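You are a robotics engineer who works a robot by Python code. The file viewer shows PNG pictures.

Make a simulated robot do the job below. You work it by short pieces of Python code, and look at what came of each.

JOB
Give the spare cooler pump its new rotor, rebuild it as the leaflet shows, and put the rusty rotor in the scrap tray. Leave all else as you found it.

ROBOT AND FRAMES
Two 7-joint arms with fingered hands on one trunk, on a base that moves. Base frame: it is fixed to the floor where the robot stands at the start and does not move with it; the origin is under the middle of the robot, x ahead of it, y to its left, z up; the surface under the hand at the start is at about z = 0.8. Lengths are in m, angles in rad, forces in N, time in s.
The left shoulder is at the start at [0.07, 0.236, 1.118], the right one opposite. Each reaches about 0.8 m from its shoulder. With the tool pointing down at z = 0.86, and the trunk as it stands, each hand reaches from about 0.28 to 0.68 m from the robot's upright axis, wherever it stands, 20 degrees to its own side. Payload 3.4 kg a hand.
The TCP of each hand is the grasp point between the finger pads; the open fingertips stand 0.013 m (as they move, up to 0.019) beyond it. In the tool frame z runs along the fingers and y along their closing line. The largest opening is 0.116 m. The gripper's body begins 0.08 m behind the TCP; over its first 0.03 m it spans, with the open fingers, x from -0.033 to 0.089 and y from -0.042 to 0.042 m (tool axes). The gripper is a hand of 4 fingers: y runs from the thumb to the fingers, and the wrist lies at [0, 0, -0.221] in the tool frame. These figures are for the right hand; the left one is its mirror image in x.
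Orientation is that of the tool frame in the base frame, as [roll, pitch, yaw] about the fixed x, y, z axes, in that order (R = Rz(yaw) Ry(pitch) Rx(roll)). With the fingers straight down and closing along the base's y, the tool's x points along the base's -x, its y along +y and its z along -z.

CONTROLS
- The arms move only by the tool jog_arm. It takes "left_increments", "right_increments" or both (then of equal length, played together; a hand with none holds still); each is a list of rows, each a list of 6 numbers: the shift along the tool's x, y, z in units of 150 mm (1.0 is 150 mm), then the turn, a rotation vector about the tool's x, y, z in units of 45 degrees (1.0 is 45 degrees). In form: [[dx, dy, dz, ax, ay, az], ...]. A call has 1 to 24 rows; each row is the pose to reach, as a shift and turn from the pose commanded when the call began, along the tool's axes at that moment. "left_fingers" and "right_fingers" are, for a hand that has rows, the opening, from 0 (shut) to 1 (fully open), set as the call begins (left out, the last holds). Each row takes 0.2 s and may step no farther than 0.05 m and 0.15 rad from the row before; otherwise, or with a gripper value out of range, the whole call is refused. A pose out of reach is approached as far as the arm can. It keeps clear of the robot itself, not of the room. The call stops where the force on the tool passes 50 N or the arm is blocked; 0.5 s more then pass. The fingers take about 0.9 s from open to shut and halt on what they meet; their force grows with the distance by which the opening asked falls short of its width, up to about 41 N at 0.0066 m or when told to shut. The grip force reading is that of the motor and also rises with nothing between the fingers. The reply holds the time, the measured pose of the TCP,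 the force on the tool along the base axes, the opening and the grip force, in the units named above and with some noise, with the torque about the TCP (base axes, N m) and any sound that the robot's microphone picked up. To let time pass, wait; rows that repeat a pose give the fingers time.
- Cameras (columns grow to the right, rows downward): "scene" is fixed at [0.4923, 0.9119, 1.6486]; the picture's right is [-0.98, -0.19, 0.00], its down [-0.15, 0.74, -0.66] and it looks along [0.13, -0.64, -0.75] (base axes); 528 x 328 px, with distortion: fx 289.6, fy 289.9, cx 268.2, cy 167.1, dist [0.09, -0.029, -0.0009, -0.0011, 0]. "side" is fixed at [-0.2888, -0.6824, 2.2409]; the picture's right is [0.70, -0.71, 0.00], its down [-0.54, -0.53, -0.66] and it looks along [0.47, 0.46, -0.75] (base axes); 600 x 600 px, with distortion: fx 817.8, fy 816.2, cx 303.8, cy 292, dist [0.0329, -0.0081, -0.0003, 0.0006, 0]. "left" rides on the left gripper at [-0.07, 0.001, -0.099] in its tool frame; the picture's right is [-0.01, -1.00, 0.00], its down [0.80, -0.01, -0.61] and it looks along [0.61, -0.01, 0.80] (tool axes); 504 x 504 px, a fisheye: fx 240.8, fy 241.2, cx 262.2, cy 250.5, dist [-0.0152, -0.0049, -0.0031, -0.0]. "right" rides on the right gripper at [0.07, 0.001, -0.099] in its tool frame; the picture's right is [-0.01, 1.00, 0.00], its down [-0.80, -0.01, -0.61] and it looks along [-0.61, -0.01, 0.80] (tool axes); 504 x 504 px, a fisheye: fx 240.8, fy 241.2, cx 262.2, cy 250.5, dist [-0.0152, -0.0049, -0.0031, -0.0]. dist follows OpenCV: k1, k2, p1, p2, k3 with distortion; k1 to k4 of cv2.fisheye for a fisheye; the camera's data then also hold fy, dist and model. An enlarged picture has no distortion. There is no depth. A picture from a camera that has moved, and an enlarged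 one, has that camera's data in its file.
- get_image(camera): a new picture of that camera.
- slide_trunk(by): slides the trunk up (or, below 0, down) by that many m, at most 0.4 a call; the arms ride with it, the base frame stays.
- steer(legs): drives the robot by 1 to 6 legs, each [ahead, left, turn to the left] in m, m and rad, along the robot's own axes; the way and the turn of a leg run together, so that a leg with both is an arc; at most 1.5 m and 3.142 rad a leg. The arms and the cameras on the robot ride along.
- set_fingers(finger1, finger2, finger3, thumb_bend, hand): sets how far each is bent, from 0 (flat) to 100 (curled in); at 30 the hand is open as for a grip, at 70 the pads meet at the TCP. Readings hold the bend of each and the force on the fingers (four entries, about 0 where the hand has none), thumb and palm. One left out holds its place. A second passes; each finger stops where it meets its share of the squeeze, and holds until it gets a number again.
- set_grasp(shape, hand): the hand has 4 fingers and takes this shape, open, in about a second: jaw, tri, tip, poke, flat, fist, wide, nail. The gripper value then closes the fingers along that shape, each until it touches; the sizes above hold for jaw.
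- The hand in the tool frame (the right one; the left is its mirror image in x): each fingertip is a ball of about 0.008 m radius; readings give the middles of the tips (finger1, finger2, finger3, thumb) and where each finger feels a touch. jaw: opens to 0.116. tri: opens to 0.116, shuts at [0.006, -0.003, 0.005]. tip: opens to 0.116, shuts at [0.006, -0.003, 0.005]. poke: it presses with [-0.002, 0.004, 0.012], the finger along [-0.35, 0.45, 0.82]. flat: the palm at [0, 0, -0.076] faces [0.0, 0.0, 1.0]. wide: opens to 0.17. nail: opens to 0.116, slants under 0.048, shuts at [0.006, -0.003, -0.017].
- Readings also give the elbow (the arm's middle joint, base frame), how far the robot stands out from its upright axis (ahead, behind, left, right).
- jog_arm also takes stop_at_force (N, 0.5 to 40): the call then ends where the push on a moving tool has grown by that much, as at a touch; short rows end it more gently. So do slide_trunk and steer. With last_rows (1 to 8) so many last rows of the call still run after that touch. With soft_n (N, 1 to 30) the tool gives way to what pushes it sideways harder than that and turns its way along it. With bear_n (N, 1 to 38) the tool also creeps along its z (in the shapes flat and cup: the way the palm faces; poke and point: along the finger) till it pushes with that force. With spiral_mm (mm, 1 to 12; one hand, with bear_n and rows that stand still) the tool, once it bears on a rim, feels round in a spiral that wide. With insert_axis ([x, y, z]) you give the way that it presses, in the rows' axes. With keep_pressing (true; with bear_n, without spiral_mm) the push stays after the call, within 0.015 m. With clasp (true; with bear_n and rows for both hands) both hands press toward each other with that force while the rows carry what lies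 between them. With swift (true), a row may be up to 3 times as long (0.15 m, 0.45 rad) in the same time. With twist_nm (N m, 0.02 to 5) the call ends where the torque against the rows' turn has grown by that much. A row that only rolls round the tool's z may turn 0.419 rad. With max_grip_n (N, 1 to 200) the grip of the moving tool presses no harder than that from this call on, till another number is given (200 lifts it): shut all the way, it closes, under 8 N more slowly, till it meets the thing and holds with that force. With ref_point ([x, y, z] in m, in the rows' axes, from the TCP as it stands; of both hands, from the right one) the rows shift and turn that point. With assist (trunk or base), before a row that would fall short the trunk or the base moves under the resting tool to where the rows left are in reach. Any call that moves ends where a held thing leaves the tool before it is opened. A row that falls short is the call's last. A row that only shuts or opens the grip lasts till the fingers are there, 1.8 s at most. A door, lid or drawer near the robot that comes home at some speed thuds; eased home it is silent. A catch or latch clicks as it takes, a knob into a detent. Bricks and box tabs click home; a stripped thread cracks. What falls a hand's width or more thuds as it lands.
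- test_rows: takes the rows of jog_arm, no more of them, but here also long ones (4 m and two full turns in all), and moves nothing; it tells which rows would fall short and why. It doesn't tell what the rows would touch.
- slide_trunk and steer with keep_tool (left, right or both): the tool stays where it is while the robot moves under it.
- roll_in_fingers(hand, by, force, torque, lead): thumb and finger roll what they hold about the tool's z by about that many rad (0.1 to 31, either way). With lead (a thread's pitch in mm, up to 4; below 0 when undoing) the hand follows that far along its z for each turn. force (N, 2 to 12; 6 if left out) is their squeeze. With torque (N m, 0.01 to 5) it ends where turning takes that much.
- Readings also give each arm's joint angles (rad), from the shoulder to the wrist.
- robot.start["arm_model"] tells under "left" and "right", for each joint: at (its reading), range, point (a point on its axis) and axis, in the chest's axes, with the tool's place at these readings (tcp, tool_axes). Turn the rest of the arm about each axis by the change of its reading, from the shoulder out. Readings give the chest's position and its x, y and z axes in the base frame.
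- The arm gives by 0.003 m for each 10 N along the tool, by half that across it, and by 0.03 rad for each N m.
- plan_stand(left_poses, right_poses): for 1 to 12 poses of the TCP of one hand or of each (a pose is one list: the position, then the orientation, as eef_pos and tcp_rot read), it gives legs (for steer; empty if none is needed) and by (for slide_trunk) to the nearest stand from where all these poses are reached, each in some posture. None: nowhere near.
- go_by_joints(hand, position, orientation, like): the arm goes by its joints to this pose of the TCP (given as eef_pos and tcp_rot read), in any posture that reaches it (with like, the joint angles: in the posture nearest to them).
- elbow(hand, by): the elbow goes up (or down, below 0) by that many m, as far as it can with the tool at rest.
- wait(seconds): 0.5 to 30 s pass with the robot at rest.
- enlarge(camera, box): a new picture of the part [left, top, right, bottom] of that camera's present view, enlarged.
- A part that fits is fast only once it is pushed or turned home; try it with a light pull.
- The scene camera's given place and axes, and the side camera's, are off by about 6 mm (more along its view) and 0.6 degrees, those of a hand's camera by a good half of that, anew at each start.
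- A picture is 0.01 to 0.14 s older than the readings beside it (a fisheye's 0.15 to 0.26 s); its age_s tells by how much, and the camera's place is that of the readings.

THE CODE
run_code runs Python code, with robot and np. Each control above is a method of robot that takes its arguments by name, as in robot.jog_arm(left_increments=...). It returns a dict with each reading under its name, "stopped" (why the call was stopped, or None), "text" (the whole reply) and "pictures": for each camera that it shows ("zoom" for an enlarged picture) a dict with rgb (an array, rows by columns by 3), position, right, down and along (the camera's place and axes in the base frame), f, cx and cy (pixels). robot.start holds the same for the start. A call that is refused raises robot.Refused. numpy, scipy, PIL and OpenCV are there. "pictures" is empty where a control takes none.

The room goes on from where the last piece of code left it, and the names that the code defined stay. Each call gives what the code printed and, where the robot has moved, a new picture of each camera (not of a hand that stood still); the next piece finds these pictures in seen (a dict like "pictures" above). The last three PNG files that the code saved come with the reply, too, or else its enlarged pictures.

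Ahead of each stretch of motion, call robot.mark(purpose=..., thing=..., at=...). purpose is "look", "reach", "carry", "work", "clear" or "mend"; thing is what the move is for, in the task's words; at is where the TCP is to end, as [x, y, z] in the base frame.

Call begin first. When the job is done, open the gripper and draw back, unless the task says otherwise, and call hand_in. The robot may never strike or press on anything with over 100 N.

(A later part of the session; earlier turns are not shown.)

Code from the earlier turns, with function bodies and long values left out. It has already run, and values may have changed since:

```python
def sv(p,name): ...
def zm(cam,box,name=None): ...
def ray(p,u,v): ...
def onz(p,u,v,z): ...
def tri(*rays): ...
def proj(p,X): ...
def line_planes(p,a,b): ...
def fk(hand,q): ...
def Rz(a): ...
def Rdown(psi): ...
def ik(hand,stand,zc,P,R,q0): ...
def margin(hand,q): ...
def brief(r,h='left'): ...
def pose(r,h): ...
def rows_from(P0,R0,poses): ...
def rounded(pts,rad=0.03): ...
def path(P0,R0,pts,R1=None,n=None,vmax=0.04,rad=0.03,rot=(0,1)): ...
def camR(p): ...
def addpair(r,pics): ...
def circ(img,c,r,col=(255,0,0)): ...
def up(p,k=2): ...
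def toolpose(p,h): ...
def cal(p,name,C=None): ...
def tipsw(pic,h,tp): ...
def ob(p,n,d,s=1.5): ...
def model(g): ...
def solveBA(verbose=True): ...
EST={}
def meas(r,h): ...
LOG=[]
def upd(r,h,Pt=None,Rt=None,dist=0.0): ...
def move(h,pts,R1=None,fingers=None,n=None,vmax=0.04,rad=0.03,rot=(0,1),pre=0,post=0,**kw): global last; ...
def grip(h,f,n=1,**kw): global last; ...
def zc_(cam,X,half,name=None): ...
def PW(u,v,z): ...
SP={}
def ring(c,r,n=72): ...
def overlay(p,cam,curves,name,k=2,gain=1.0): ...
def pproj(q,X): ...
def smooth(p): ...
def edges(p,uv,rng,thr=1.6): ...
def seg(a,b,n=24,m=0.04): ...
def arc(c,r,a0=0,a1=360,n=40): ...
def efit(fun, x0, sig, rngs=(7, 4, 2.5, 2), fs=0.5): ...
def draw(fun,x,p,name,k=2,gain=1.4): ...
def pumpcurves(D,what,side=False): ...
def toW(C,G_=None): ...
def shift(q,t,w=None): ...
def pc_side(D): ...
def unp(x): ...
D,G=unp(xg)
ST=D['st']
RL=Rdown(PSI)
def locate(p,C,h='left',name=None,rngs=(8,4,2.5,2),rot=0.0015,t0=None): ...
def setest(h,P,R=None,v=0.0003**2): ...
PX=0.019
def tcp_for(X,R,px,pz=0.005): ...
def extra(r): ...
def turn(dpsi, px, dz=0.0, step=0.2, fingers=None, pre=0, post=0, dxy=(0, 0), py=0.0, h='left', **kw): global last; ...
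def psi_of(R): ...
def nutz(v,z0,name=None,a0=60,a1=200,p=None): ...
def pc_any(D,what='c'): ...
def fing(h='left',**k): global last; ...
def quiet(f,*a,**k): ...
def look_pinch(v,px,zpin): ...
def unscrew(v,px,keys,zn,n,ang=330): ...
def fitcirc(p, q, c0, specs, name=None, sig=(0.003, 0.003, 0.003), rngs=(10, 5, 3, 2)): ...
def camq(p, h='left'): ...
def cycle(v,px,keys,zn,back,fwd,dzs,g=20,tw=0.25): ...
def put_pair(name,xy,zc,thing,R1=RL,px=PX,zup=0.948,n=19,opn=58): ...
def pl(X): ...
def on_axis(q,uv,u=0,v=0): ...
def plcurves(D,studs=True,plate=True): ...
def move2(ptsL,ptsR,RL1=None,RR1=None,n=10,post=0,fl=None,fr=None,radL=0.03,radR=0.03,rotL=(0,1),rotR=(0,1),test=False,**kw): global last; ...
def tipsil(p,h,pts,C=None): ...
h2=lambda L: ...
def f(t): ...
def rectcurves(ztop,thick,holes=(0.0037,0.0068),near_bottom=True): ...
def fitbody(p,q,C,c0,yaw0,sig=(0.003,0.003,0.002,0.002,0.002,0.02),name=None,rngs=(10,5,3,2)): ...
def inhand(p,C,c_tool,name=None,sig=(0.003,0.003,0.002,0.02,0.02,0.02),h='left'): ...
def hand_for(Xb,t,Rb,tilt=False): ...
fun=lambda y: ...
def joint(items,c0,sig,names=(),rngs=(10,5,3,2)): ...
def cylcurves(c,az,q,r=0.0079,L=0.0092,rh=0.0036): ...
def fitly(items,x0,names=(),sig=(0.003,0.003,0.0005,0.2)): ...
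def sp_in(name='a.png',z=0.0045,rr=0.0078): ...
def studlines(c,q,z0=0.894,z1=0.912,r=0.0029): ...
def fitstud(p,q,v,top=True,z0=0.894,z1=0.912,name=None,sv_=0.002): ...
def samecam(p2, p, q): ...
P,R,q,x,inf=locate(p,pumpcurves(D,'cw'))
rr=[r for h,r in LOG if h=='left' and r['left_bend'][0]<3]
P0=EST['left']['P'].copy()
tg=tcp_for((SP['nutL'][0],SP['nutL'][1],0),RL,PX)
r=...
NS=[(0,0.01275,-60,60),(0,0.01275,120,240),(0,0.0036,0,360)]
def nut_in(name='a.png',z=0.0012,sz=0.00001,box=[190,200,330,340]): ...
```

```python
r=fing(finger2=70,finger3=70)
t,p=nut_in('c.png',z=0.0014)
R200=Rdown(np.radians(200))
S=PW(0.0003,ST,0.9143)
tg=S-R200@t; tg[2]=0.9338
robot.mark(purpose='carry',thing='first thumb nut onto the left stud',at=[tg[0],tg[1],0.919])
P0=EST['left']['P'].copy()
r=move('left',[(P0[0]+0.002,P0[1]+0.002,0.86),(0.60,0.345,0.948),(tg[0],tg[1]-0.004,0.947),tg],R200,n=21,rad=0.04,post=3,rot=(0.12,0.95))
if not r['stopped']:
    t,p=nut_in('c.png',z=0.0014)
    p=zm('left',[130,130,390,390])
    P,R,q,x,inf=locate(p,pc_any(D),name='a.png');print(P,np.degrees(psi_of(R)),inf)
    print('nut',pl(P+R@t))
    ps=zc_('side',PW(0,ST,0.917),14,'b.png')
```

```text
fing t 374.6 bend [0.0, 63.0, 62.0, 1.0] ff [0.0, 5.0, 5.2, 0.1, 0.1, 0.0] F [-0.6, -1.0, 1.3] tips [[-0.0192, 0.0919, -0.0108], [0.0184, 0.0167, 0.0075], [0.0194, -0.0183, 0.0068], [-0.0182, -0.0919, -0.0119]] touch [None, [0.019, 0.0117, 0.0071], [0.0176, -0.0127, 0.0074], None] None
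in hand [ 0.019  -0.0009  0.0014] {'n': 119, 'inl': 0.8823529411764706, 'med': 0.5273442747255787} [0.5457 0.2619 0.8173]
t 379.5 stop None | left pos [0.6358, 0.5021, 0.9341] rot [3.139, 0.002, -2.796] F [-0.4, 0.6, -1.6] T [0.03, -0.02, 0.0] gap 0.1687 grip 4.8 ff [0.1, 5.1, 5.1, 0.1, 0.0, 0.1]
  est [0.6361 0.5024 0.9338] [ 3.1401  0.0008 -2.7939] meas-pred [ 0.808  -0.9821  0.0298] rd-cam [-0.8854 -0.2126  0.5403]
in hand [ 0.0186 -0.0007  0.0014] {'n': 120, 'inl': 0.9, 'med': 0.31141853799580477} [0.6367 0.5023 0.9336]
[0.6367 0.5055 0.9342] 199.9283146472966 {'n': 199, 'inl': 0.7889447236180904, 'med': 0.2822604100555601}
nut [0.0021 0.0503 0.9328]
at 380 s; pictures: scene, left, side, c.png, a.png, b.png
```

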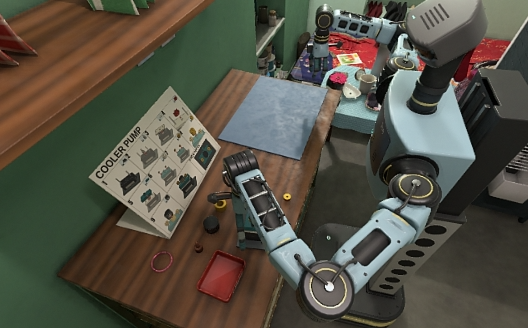

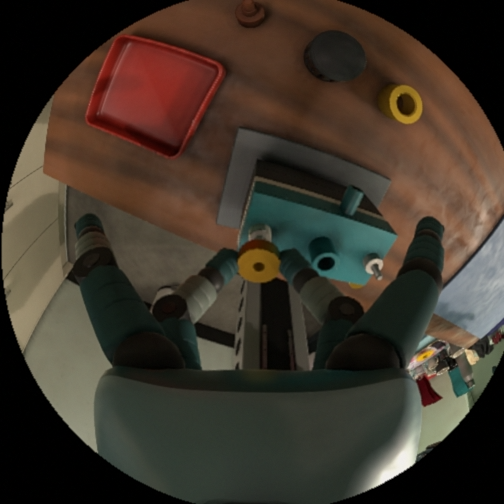

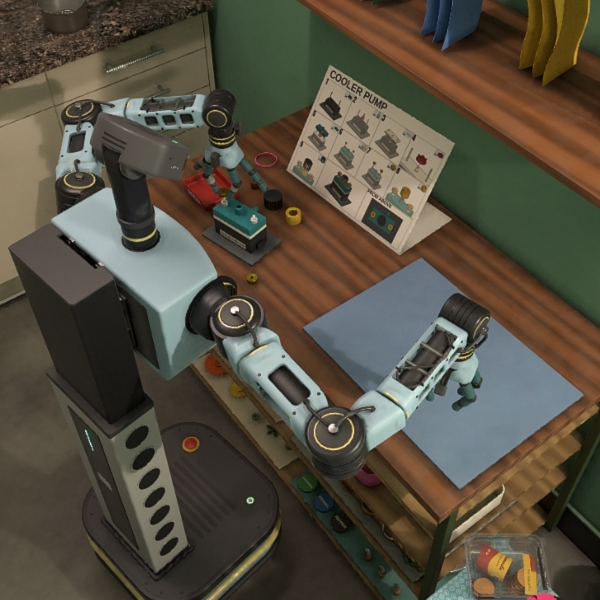

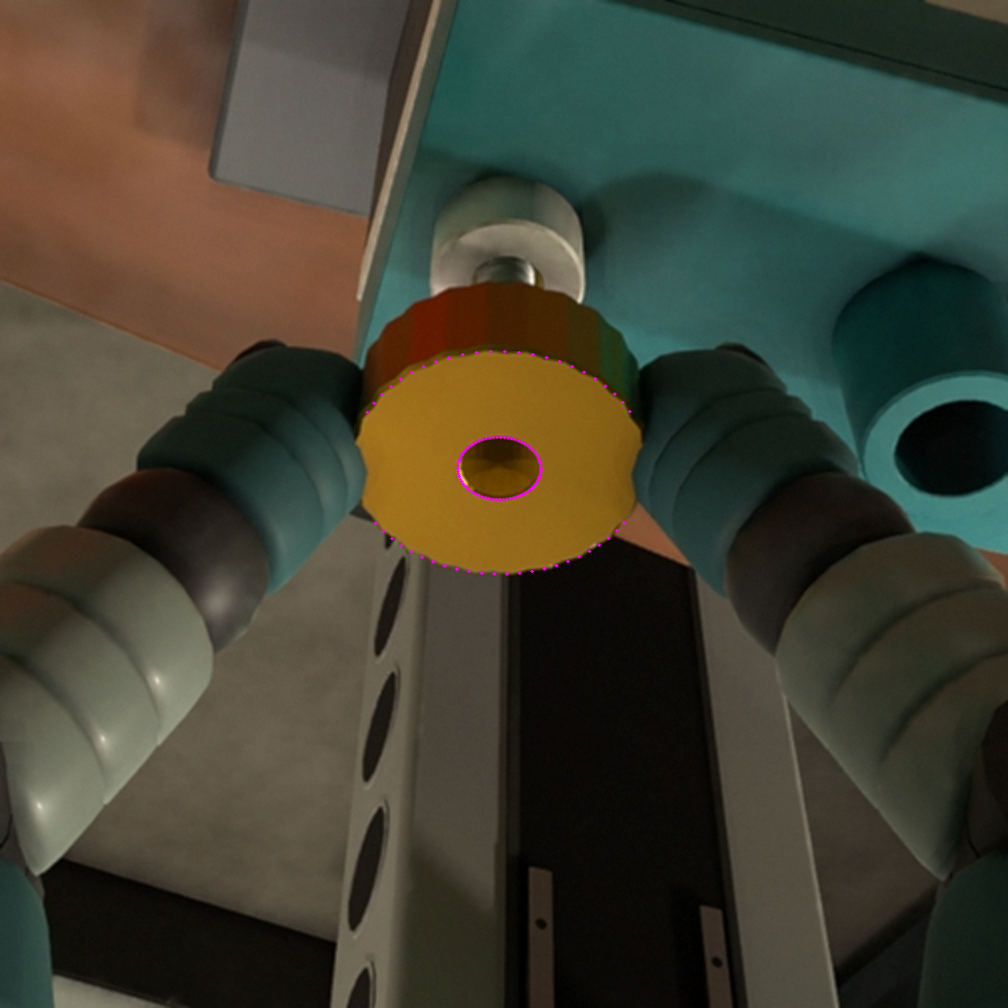

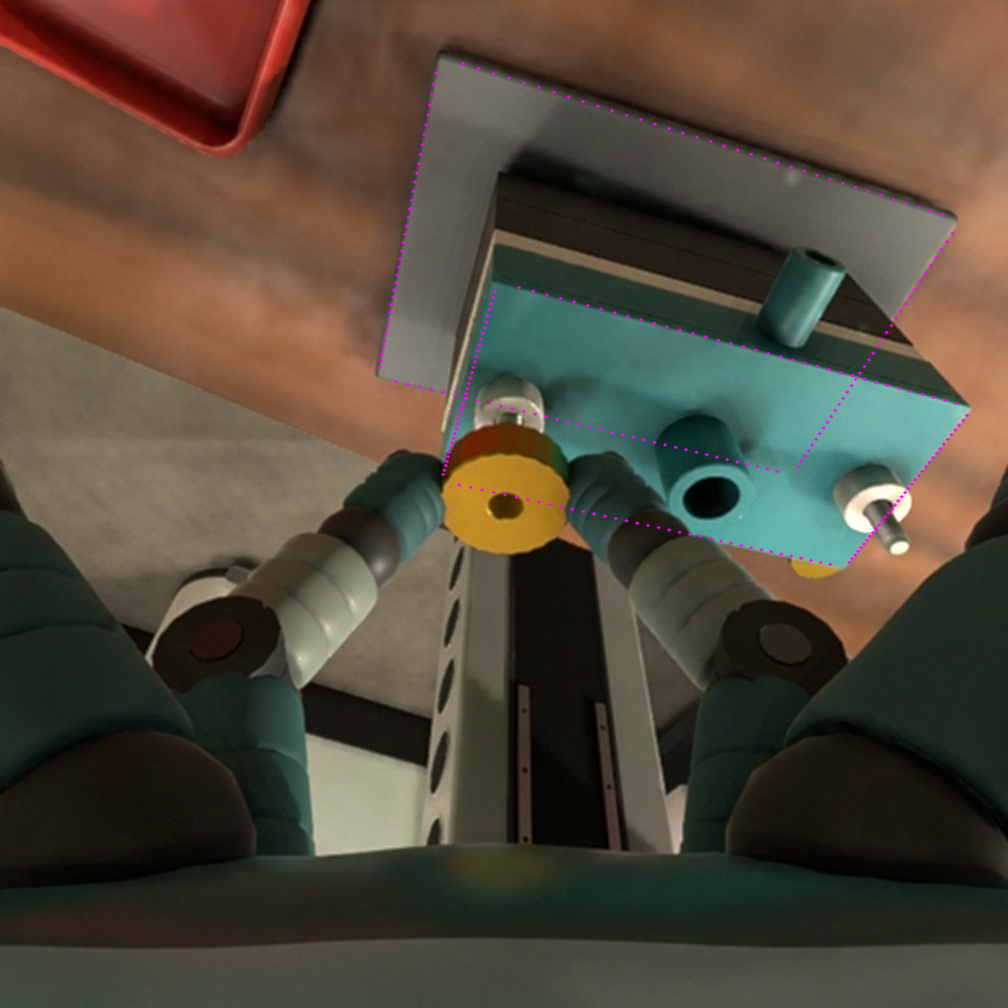

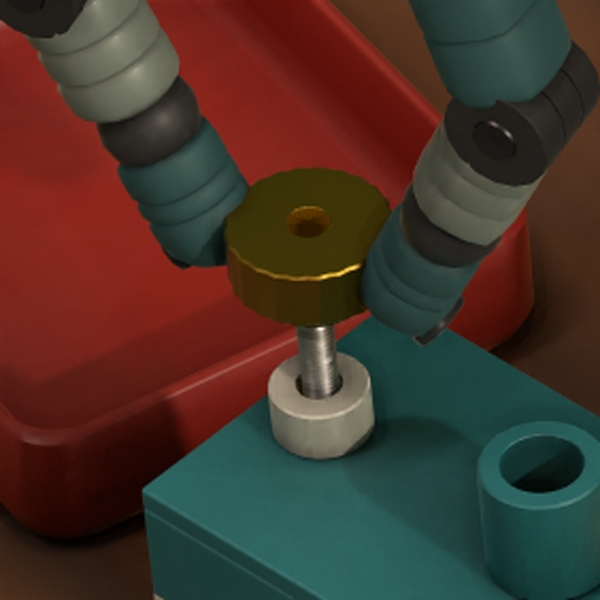

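```python
cw,cl,zc=D['cw'],D['cl'],D['zc']
Cb=[seg((cw,-cl,zc),(cw,cl,zc),40),seg((-cw,-cl,zc),(cw,-cl,zc),30),seg((-cw,-cl,zc),(-cw,0,zc),20),arc((0,0,0.9115),0.0095,0,360,40),seg((cw,0.0,D['z1']),(cw,cl,D['z1']),20),seg((cw,0.0,D['z0']),(cw,cl,D['z0']),20),seg((cw,cl,D['z0']-0.03),(cw,cl,zc),20)]
P,R,q,x,inf=locate(p,Cb,name='a.png');print(P,np.degrees(psi_of(R)),inf,x)
print('nut by hand cam',pl(P+R@t))
ps=zc_('side',PW(0,ST,0.917),14);qs=cal(ps,'side')
xs,inf=fitstud(ps,qs,ST,False,0.9015,0.909,None);print('stud side',xs,inf)
ysp,inf=fitcirc(ps,qs,PW(0,ST,0.9006),[(0,0.0079,40,320),(-0.009,0.0079,100,260)],'c.png',sig=(0.002,0.002,1e-5));print('spacer side',pl(ysp),inf)
for zt in (0.9315,0.9325):
    yn,inf=fitcirc(ps,qs,PW(0,ST,zt),[(0,0.01275,-90,70),(0,0.0036,0,360),(-0.0095,0.01275,130,200)],'b.png',sig=(0.003,0.003,1e-5));print('nut side',pl(yn),inf)
```

```text
[0.6361 0.5038 0.9325] 199.94546859574695 {'n': 175, 'inl': 0.9371428571428572, 'med': 0.2240680797733305} [-0.0006  0.0014 -0.001   0.0003  0.     -0.0002]
nut by hand cam [0.0013 0.0486 0.9311]
stud side [-0.0001  0.0001] {'n': 39, 'inl': 0.7692307692307693, 'med': 0.5779598604841746}
spacer side [-0.0011  0.0471  0.9006] {'n': 79, 'inl': 0.8987341772151899, 'med': 0.36508422167066185}
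nut side [0.0016 0.0487 0.9315] {'n': 108, 'inl': 0.6296296296296297, 'med': 0.7580464168288906}
nut side [0.0008 0.0479 0.9325] {'n': 103, 'inl': 0.6893203883495146, 'med': 0.7030698527993089}
at 380 s; pictures: a.png, c.png, b.png
```

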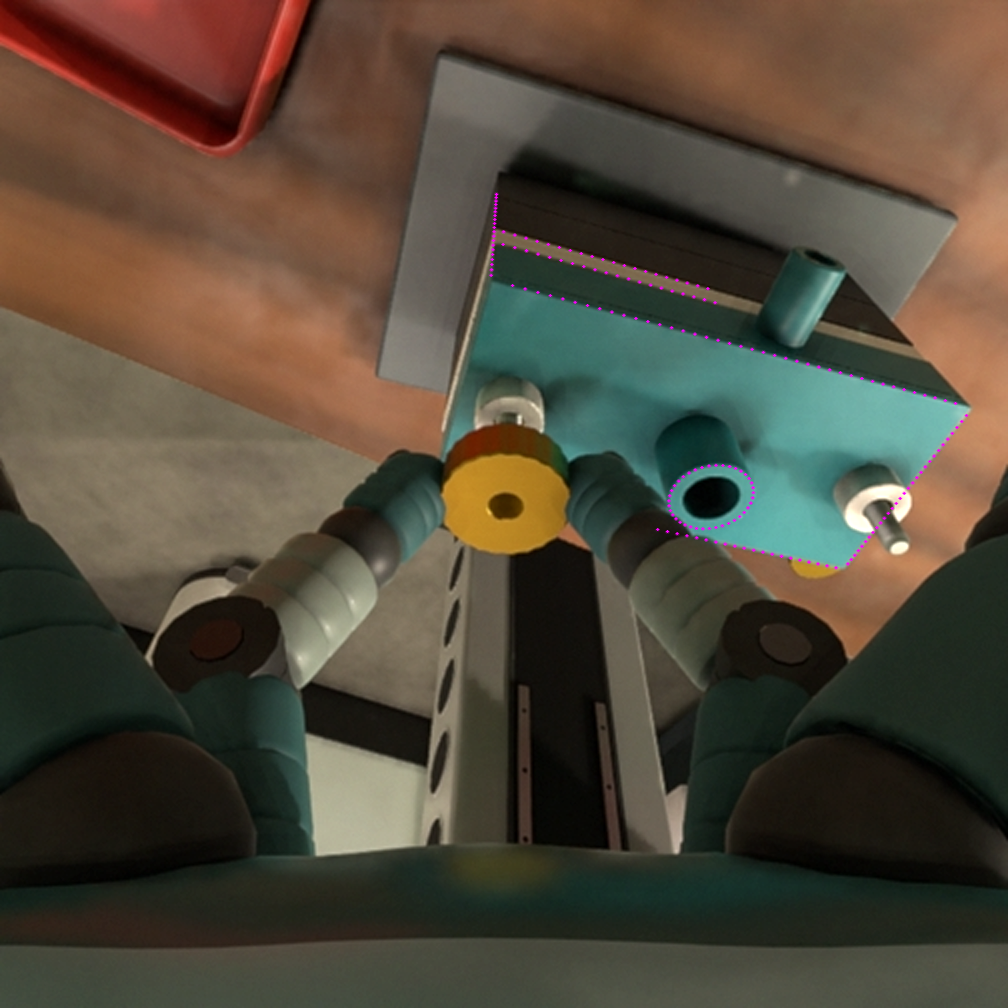

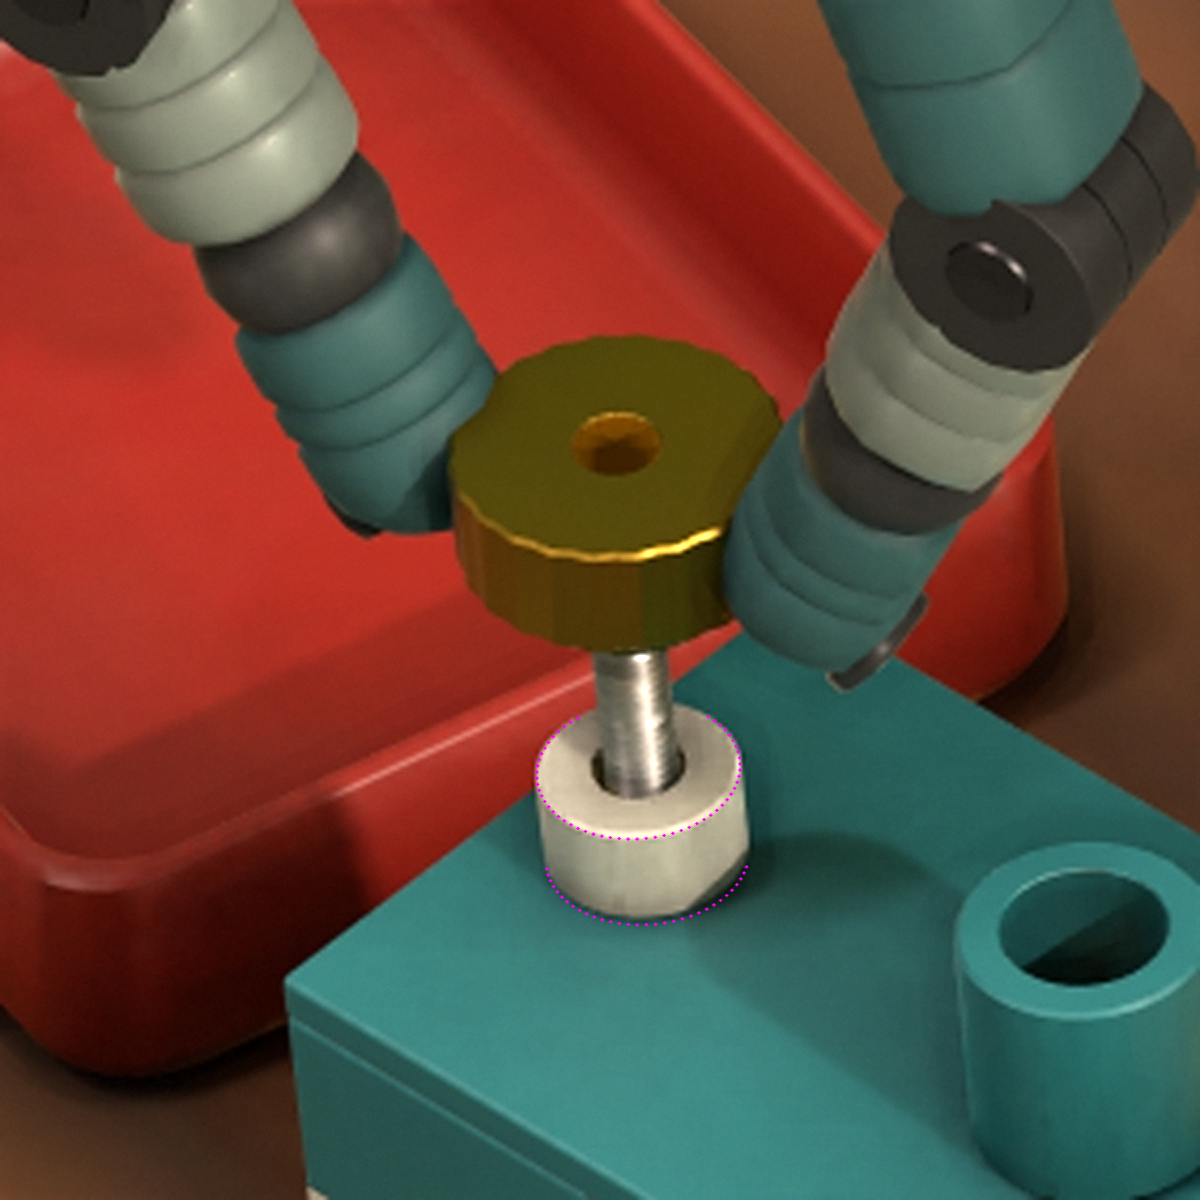

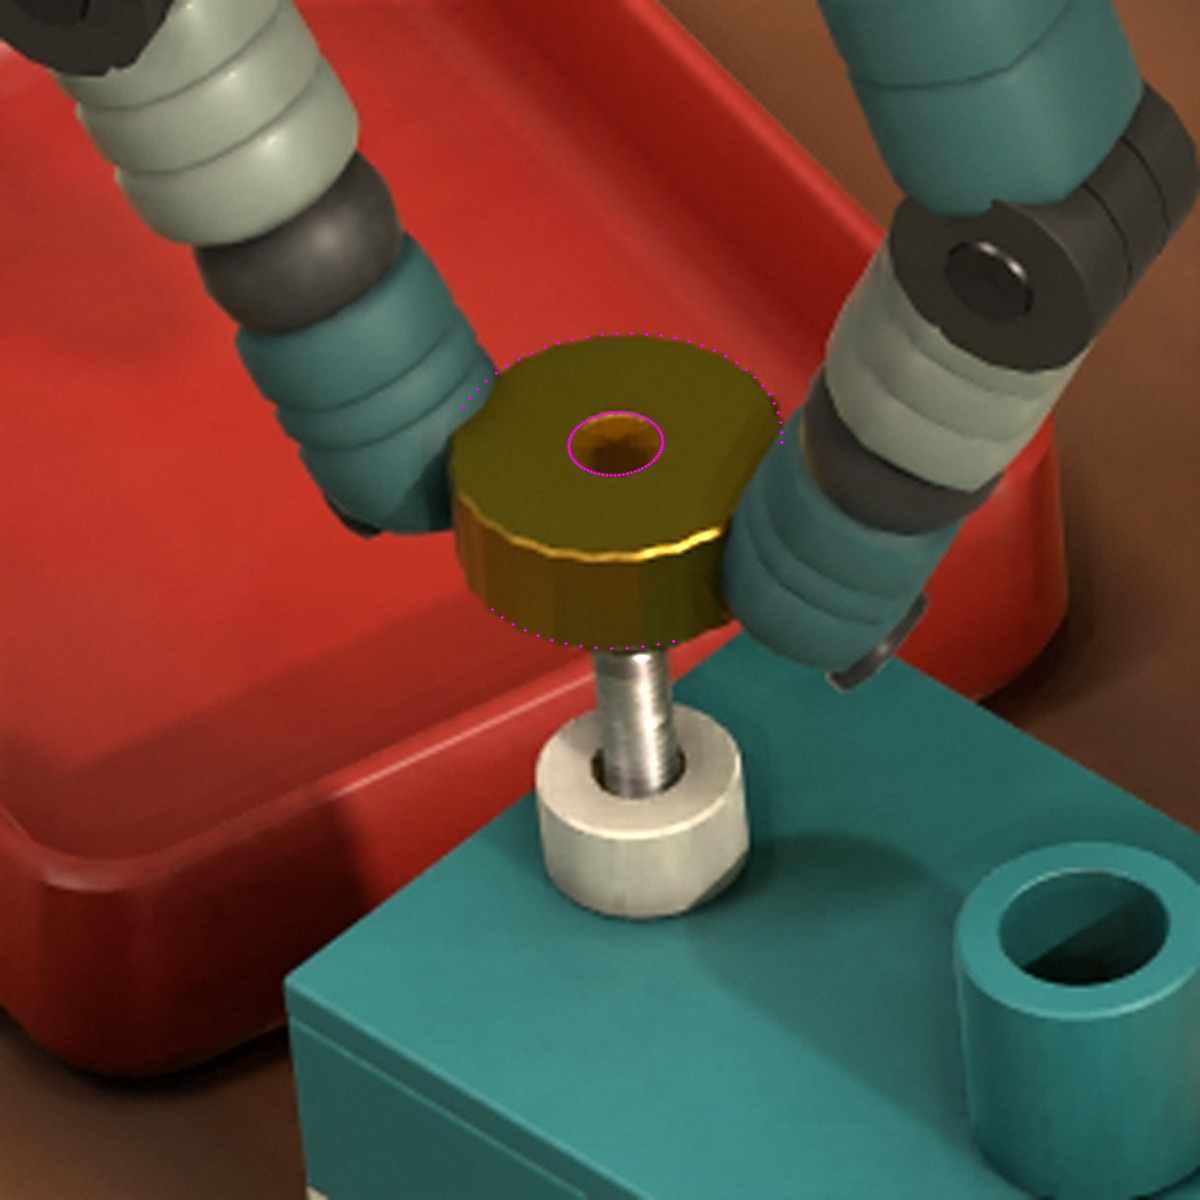

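```python
setest('left',[0.6362,0.5036,0.9330])
P0=EST['left']['P'].copy()
tg=P0+Rz(G['yaw'])@np.array([-0.0009,-0.0007,0])
robot.mark(purpose='carry',thing='first thumb nut onto the left stud',at=[tg[0],tg[1],0.919])
r=move('left',[np.r_[tg[:2],P0[2]-0.001],np.r_[tg[:2],0.9165]],n=9,rad=0.001,stop_at_force=2.5)
t,p=nut_in('a.png',z=0.0014)
z,inf=nutz(ST,0.918,'b.png',a0=-10,a1=70);print(z,inf)
```

```text
t 382.1 stop stopped in row 9 (left hand): the force on the tool changed by as much as was asked; the commanded pose now lies on the row's line, as far along as the tool got | left pos [0.6342, 0.5009, 0.9203] rot [3.139, 0.0, -2.796] F [0.5, -0.4, 0.9] T [-0.03, 0.03, 0.03] gap 0.1687 grip 5.7 ff [0.1, 5.6, 5.6, 0.0, 0.0, 0.1]
  >> ["stopped in row 9 (left hand): the force on the tool changed by as much as was asked; the commanded pose now lies on the row's line, as far along as the tool got"]
  est [0.6346 0.5017 0.9198] [ 3.1397  0.0004 -2.7944] meas-pred [-0.7147 -1.1023  3.2556] rd-cam [-0.8935 -1.6503  1.0888]
in hand [ 0.019  -0.0007  0.0014] {'n': 120, 'inl': 0.875, 'med': 0.32294762818053374} [0.6351 0.5026 0.9192]
[ 0.9183 -0.      0.    ] {'n': 40, 'inl': 1.0, 'med': 0.31804804949325566}
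at 382 s; pictures: scene, left, side, a.png, b.png
```

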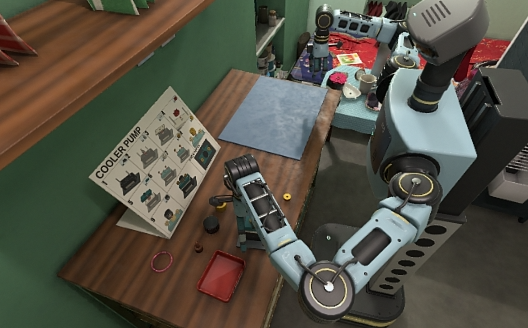

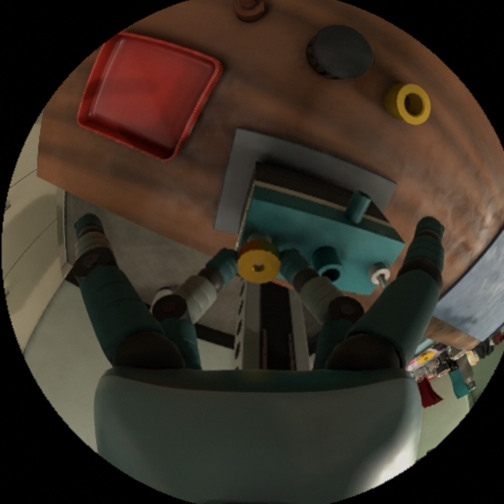

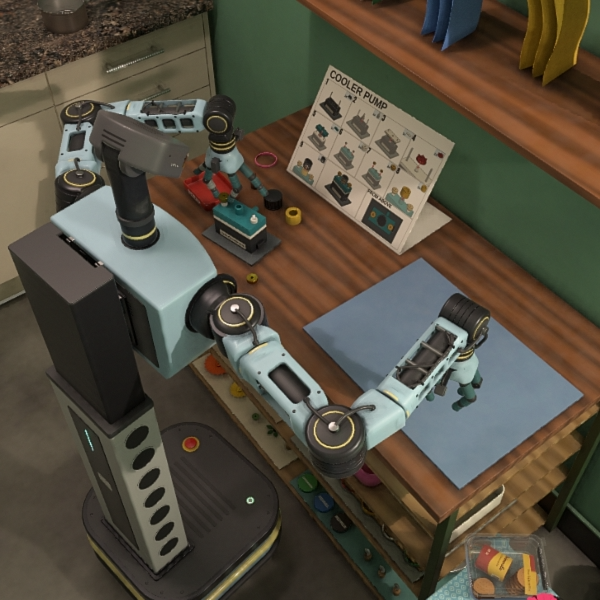

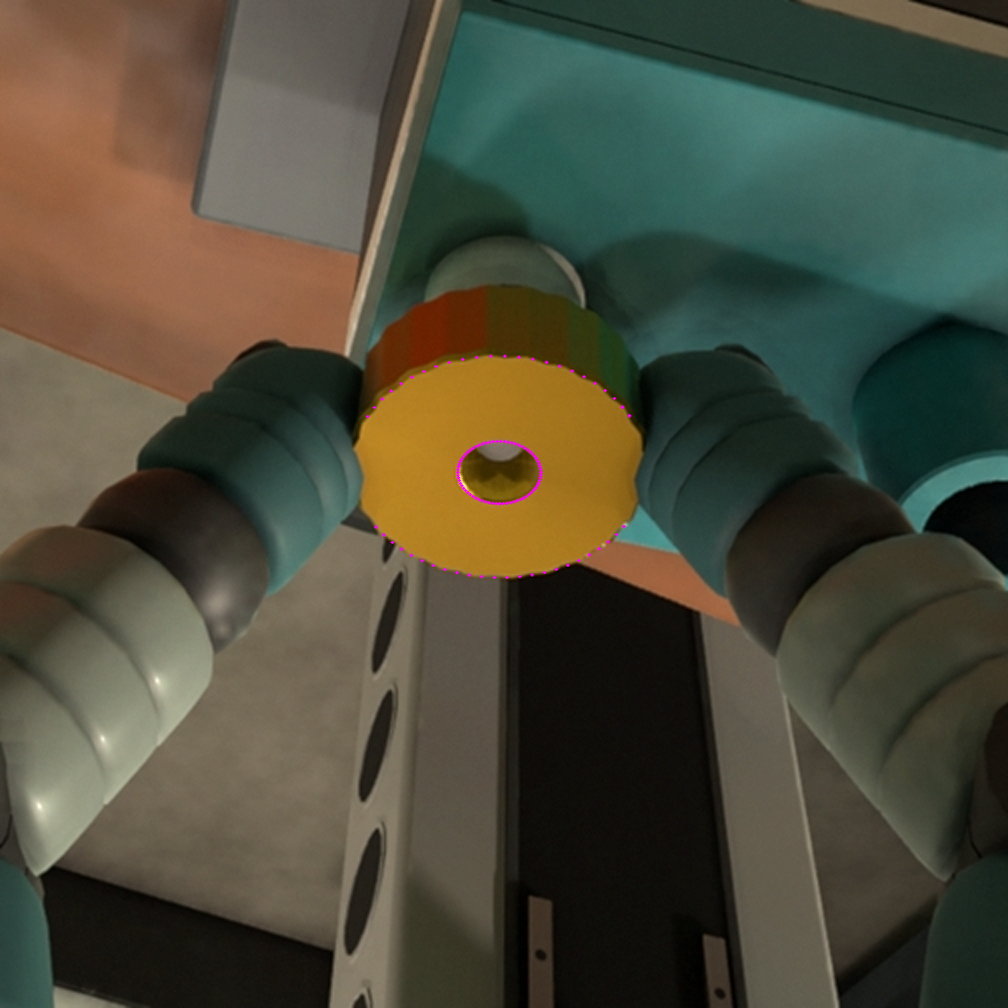

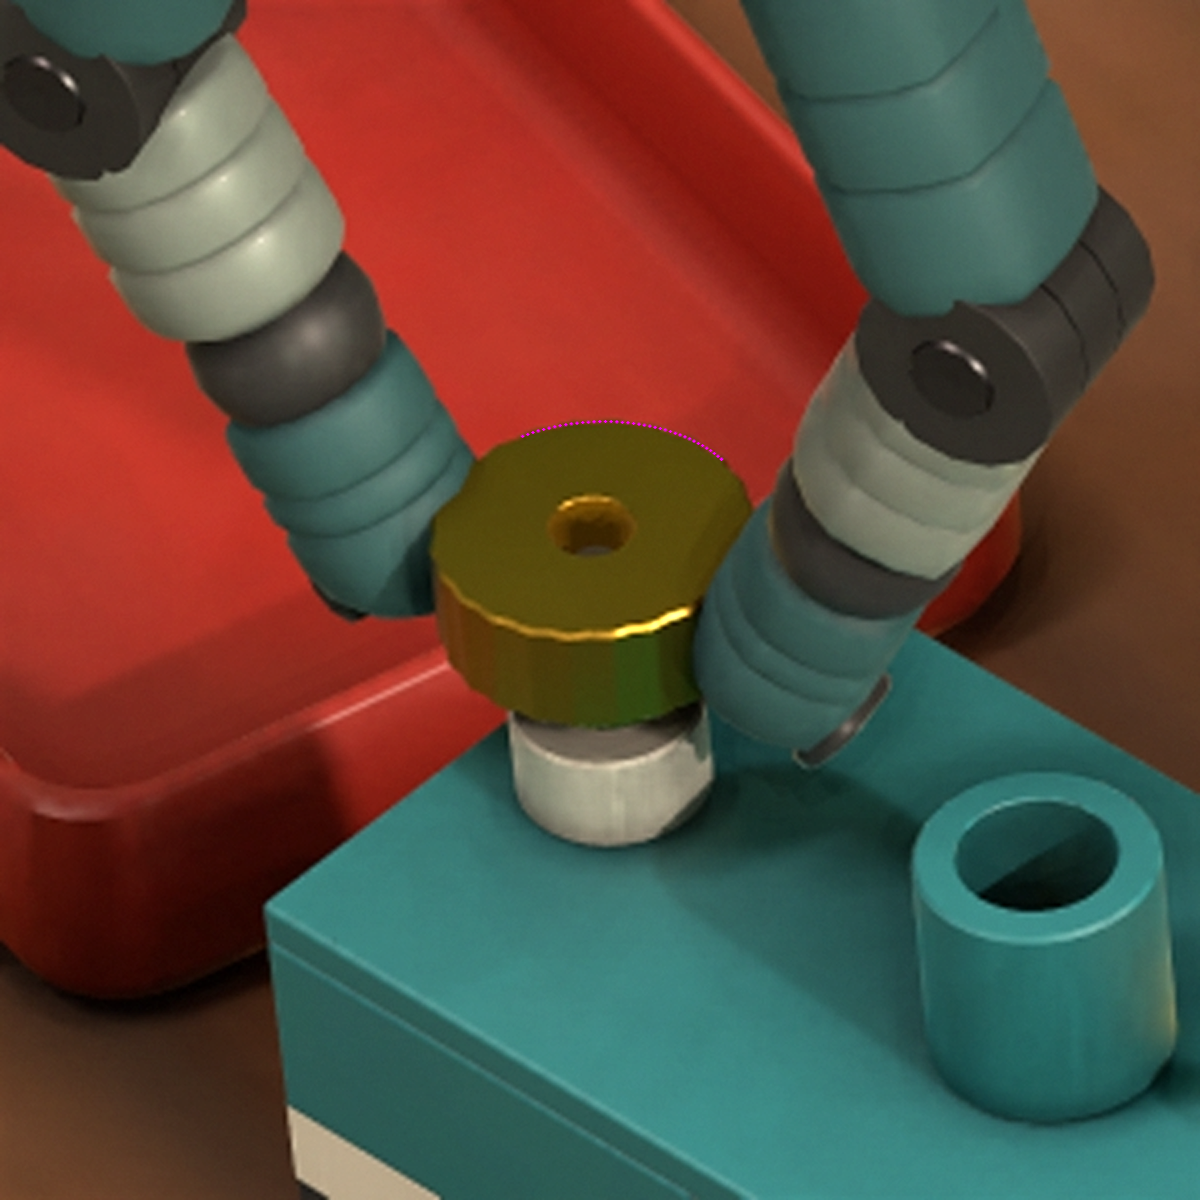

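```python
robot.mark(purpose='work',thing='screw the left thumb nut down',at=PW(0,ST,0.918).tolist())
r=turn(np.radians(-330),PX,py=-0.0005,dz=-0.0013,step=0.30,post=1,swift=True,twist_nm=0.15)
print(r['left_joint angles'],r['left_fingertips'])
t,p=nut_in('a.png',z=0.0014)
ps=zc_('side',PW(0,ST,0.91),16,'b.png')
pc=zc_('scene',PW(0,ST,0.91),14,'c.png')
```

```text
t 386.8 stop None | left pos [0.6298, 0.511, 0.9184] rot [-3.139, 0.004, -2.27] F [1.5, 0.4, 0.6] T [-0.01, 0.03, 0.03] gap 0.1687 grip 5.7 ff [0.0, 5.2, 5.5, 0.0, 0.0, 0.1]
  >> ["left joints allow a turn about the tool's z of: [0.0, -5.934]"]
  est [0.6292 0.5105 0.9187] [-3.1412  0.0025 -2.2706] meas-pred [0.6794 1.3445 0.4289] rd-cam [ 0.6257  0.0183 -1.0032]
  pinch pt [0.6174 0.4957 0.9137] psi 229.90312931614426 meanF None
[1.389, 1.075, -1.347, 1.979, 1.511, -1.658, -2.951] [[-0.0192, 0.0919, -0.0108], [0.0184, 0.0167, 0.0075], [0.0193, -0.0199, 0.0068], [-0.0182, -0.0919, -0.0119]]
in hand [ 0.0196 -0.001   0.0014] {'n': 120, 'inl': 0.925, 'med': 0.23883386059595835} [0.6292 0.511  0.9194]
at 387 s; pictures: scene, left, side, a.png, b.png, c.png
```

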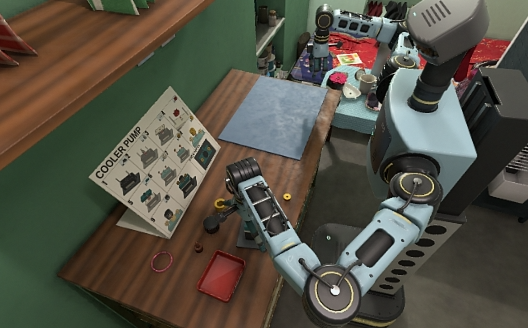

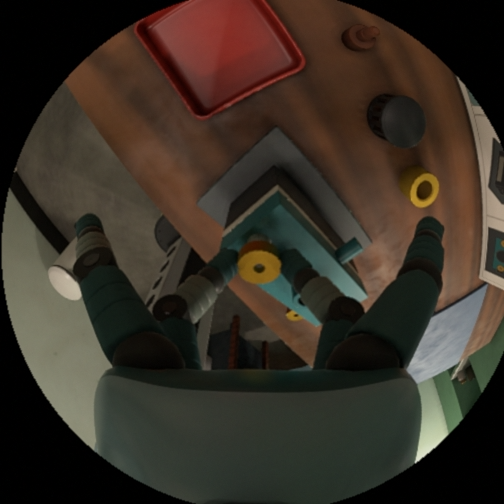

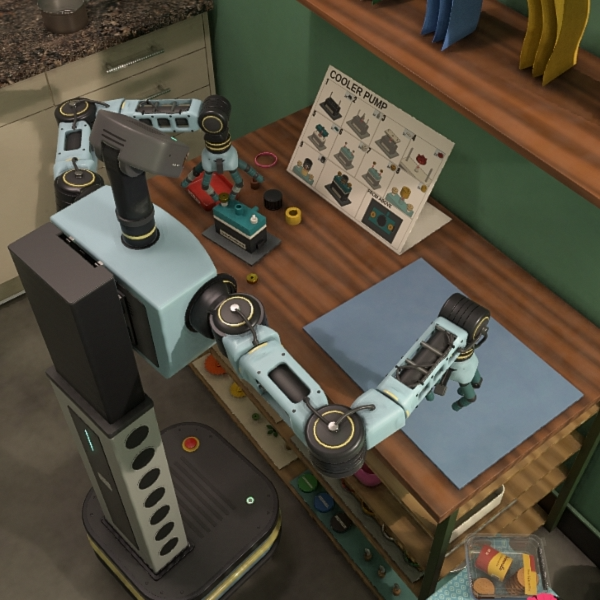

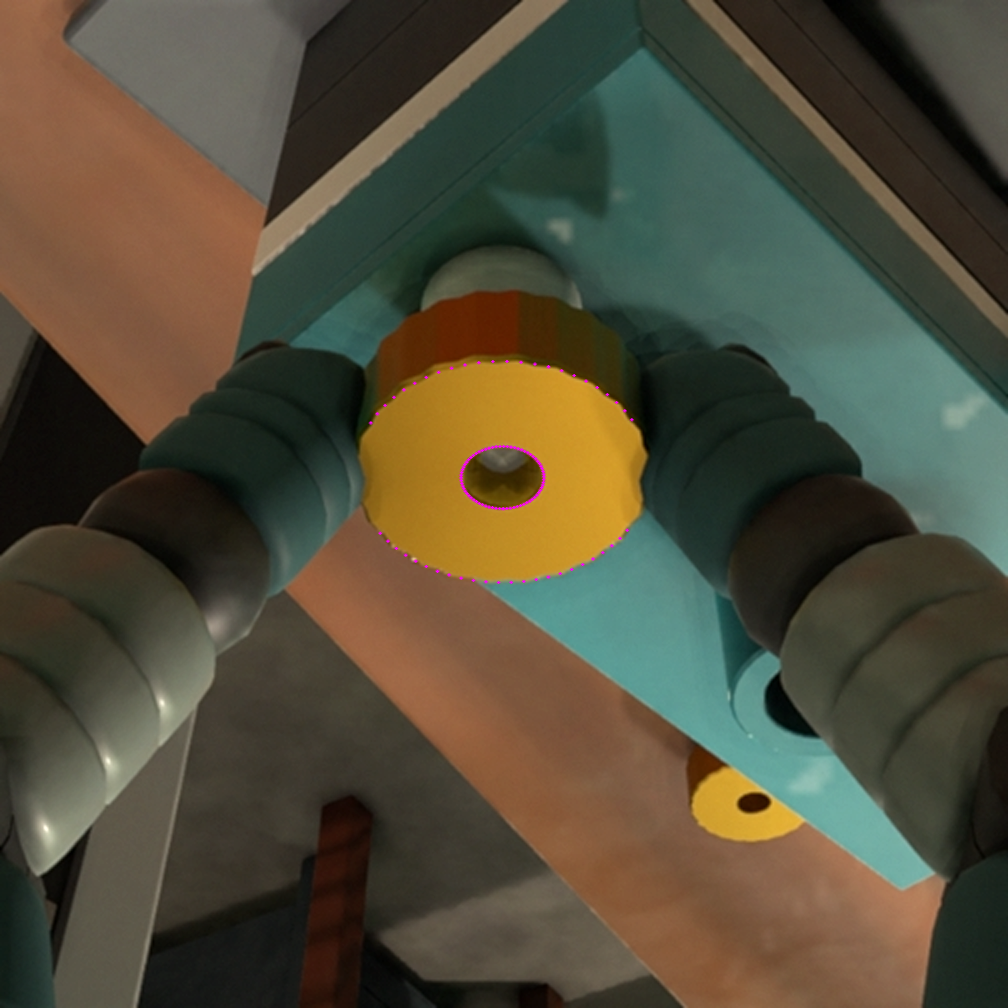

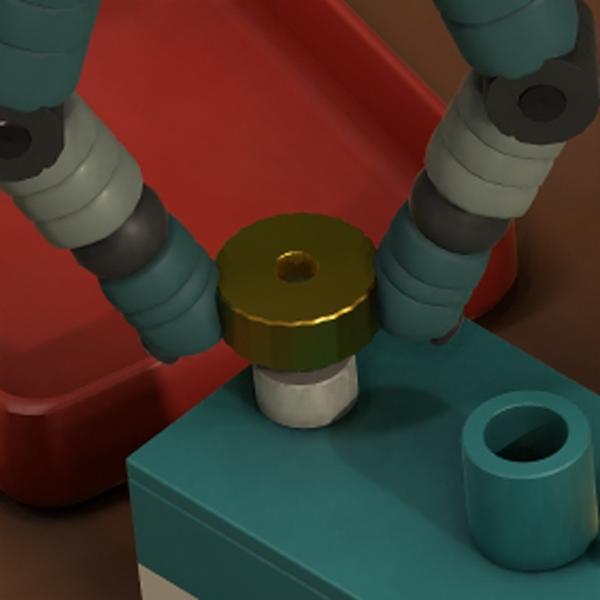

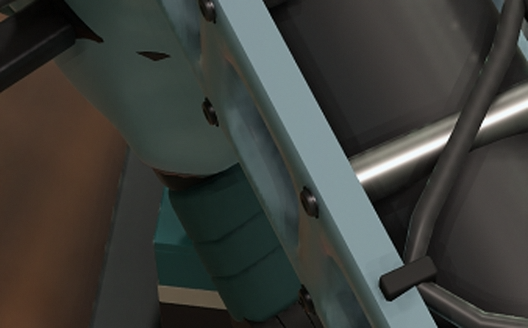

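```python
z,inf=nutz(ST,0.9175,None,a0=0,a1=90);print(z,inf)
def tstroke(v,zn,dzs=-0.0008,g=20,tw=0.15,back=330,fwd=-330,step=0.30,dzb=0.0,dxy=(0,0),shut=70):
    r=quiet(fing,finger2=58,finger3=58)
    r=quiet(turn,np.radians(back),PX,dz=dzb,dxy=dxy,step=0.36,swift=True,max_grip_n=g)
    if r['stopped']:return r,zn
    r=quiet(fing,finger2=shut,finger3=shut); ff=r['left_finger forces'];F0=r['left_ft_force'];b=r['left_bend']
    r=quiet(turn,np.radians(fwd),PX,dz=dzs,step=step,post=1,swift=True,twist_nm=tw)
    z,i2=nutz(v,zn+dzs,a0=0,a1=90)
    print('t',r['time'],'bend',b,'ff',ff[:4],r['left_finger forces'][:4],'F',F0,r['left_ft_force'],'T',r['left_torque'],'nut z',round(z[0],4),round(i2['inl'],2),'j7',r['left_joint angles'][6],'pos',r['left_eef_pos'],r['stopped'])
    return r,z[0]
r,zn=tstroke(ST,z[0],dzs=-0.0009)
t,p=nut_in('a.png',z=0.001)
ps=zc_('side',PW(0,ST,0.91),16,'b.png')
```

```text
[ 0.9174 -0.      0.    ] {'n': 40, 'inl': 0.975, 'med': 0.35509195240029784}
t 397.9 bend [0.0, 62.0, 62.0, 1.0] ff [0.0, 4.9, 4.6, 0.0] [0.0, 4.6, 5.5, 0.1] F [0.0, 0.5, 0.8] [2.0, 1.2, 0.5] T [-0.02, -0.02, 0.02] nut z 0.9165 1.0 j7 -2.95 pos [0.6289, 0.5112, 0.9183] None
in hand [ 0.0202 -0.0008  0.001 ] {'n': 120, 'inl': 0.9416666666666667, 'med': 0.276064927277895} [0.6306 0.5116 0.9179]
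at 398 s; pictures: scene, side, a.png, b.png
```

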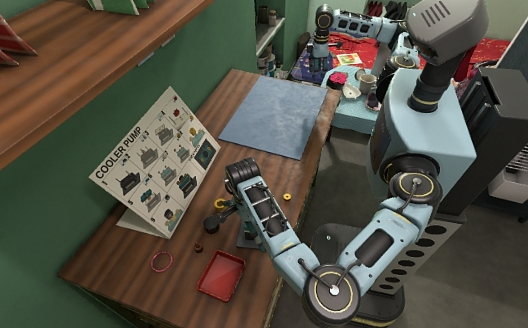

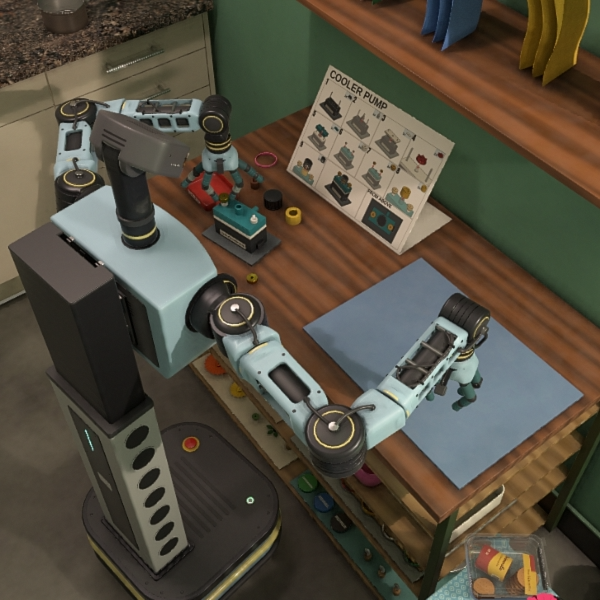

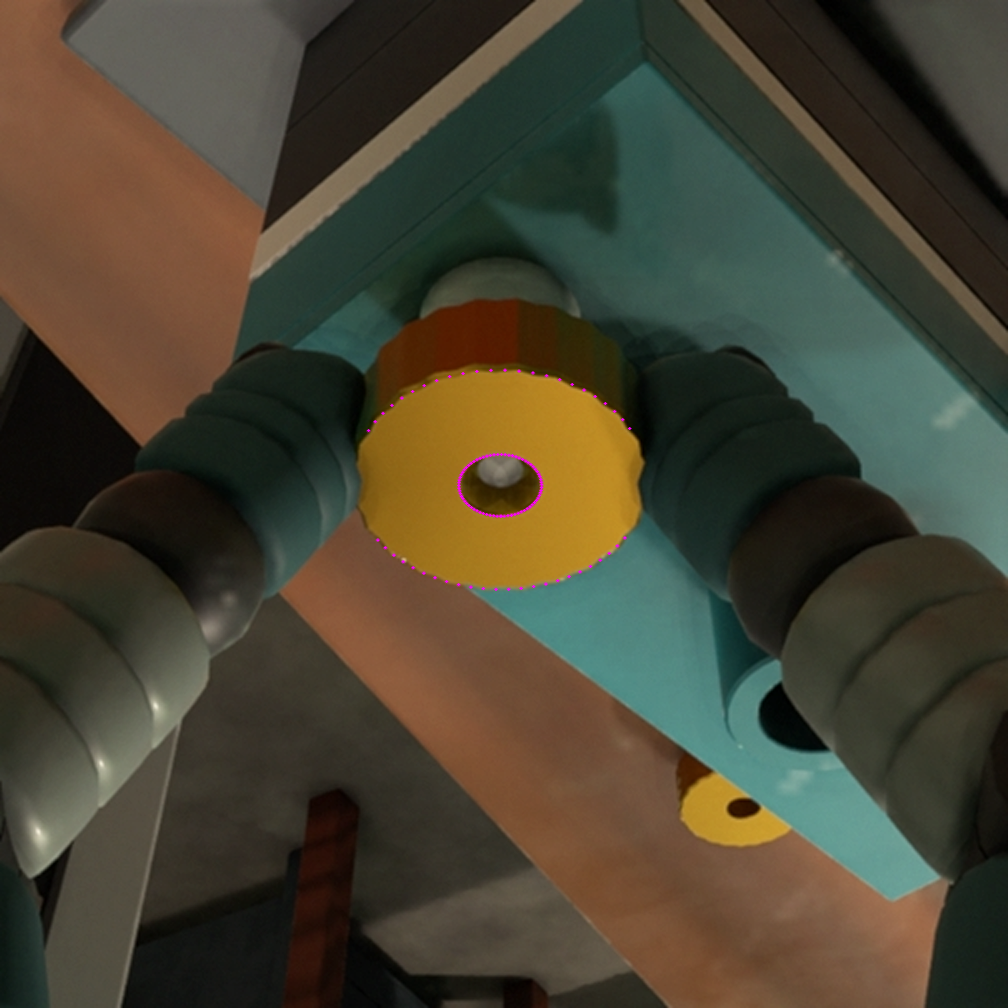

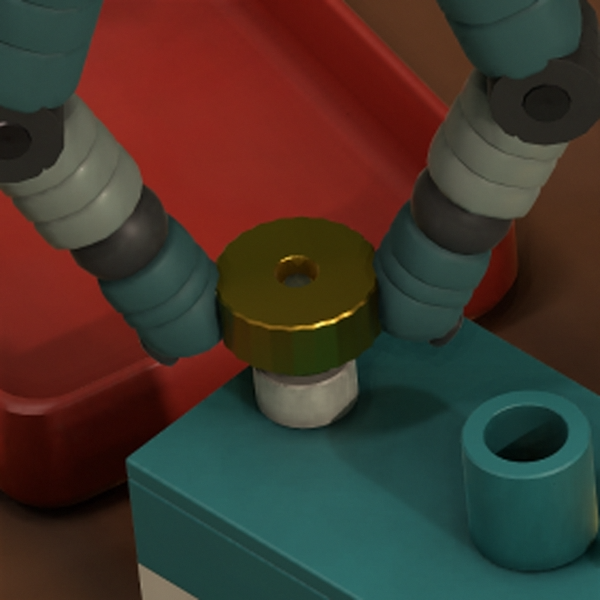

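```python
r,zn=tstroke(ST,zn,dzs=-0.0009,g=32,tw=0.13,dxy=(-0.0005,-0.0005))
t,p=nut_in('a.png',z=0.001)
ps=zc_('side',PW(0,ST,0.91),16,'b.png')
```

```text
t 408.6 bend [0.0, 62.0, 62.0, 1.0] ff [0.1, 6.7, 6.7, 0.0] [0.0, 6.8, 6.9, 0.0] F [0.6, 0.3, 3.0] [1.6, 2.0, 1.5] T [-0.04, 0.0, 0.03] nut z 0.9157 1.0 j7 -2.955 pos [0.6297, 0.5113, 0.9168] None
in hand [ 0.0195 -0.0012  0.001 ] {'n': 120, 'inl': 0.8833333333333333, 'med': 0.44267604004698613} [0.6297 0.5106 0.9168]
at 409 s; pictures: scene, side, a.png, b.png
```

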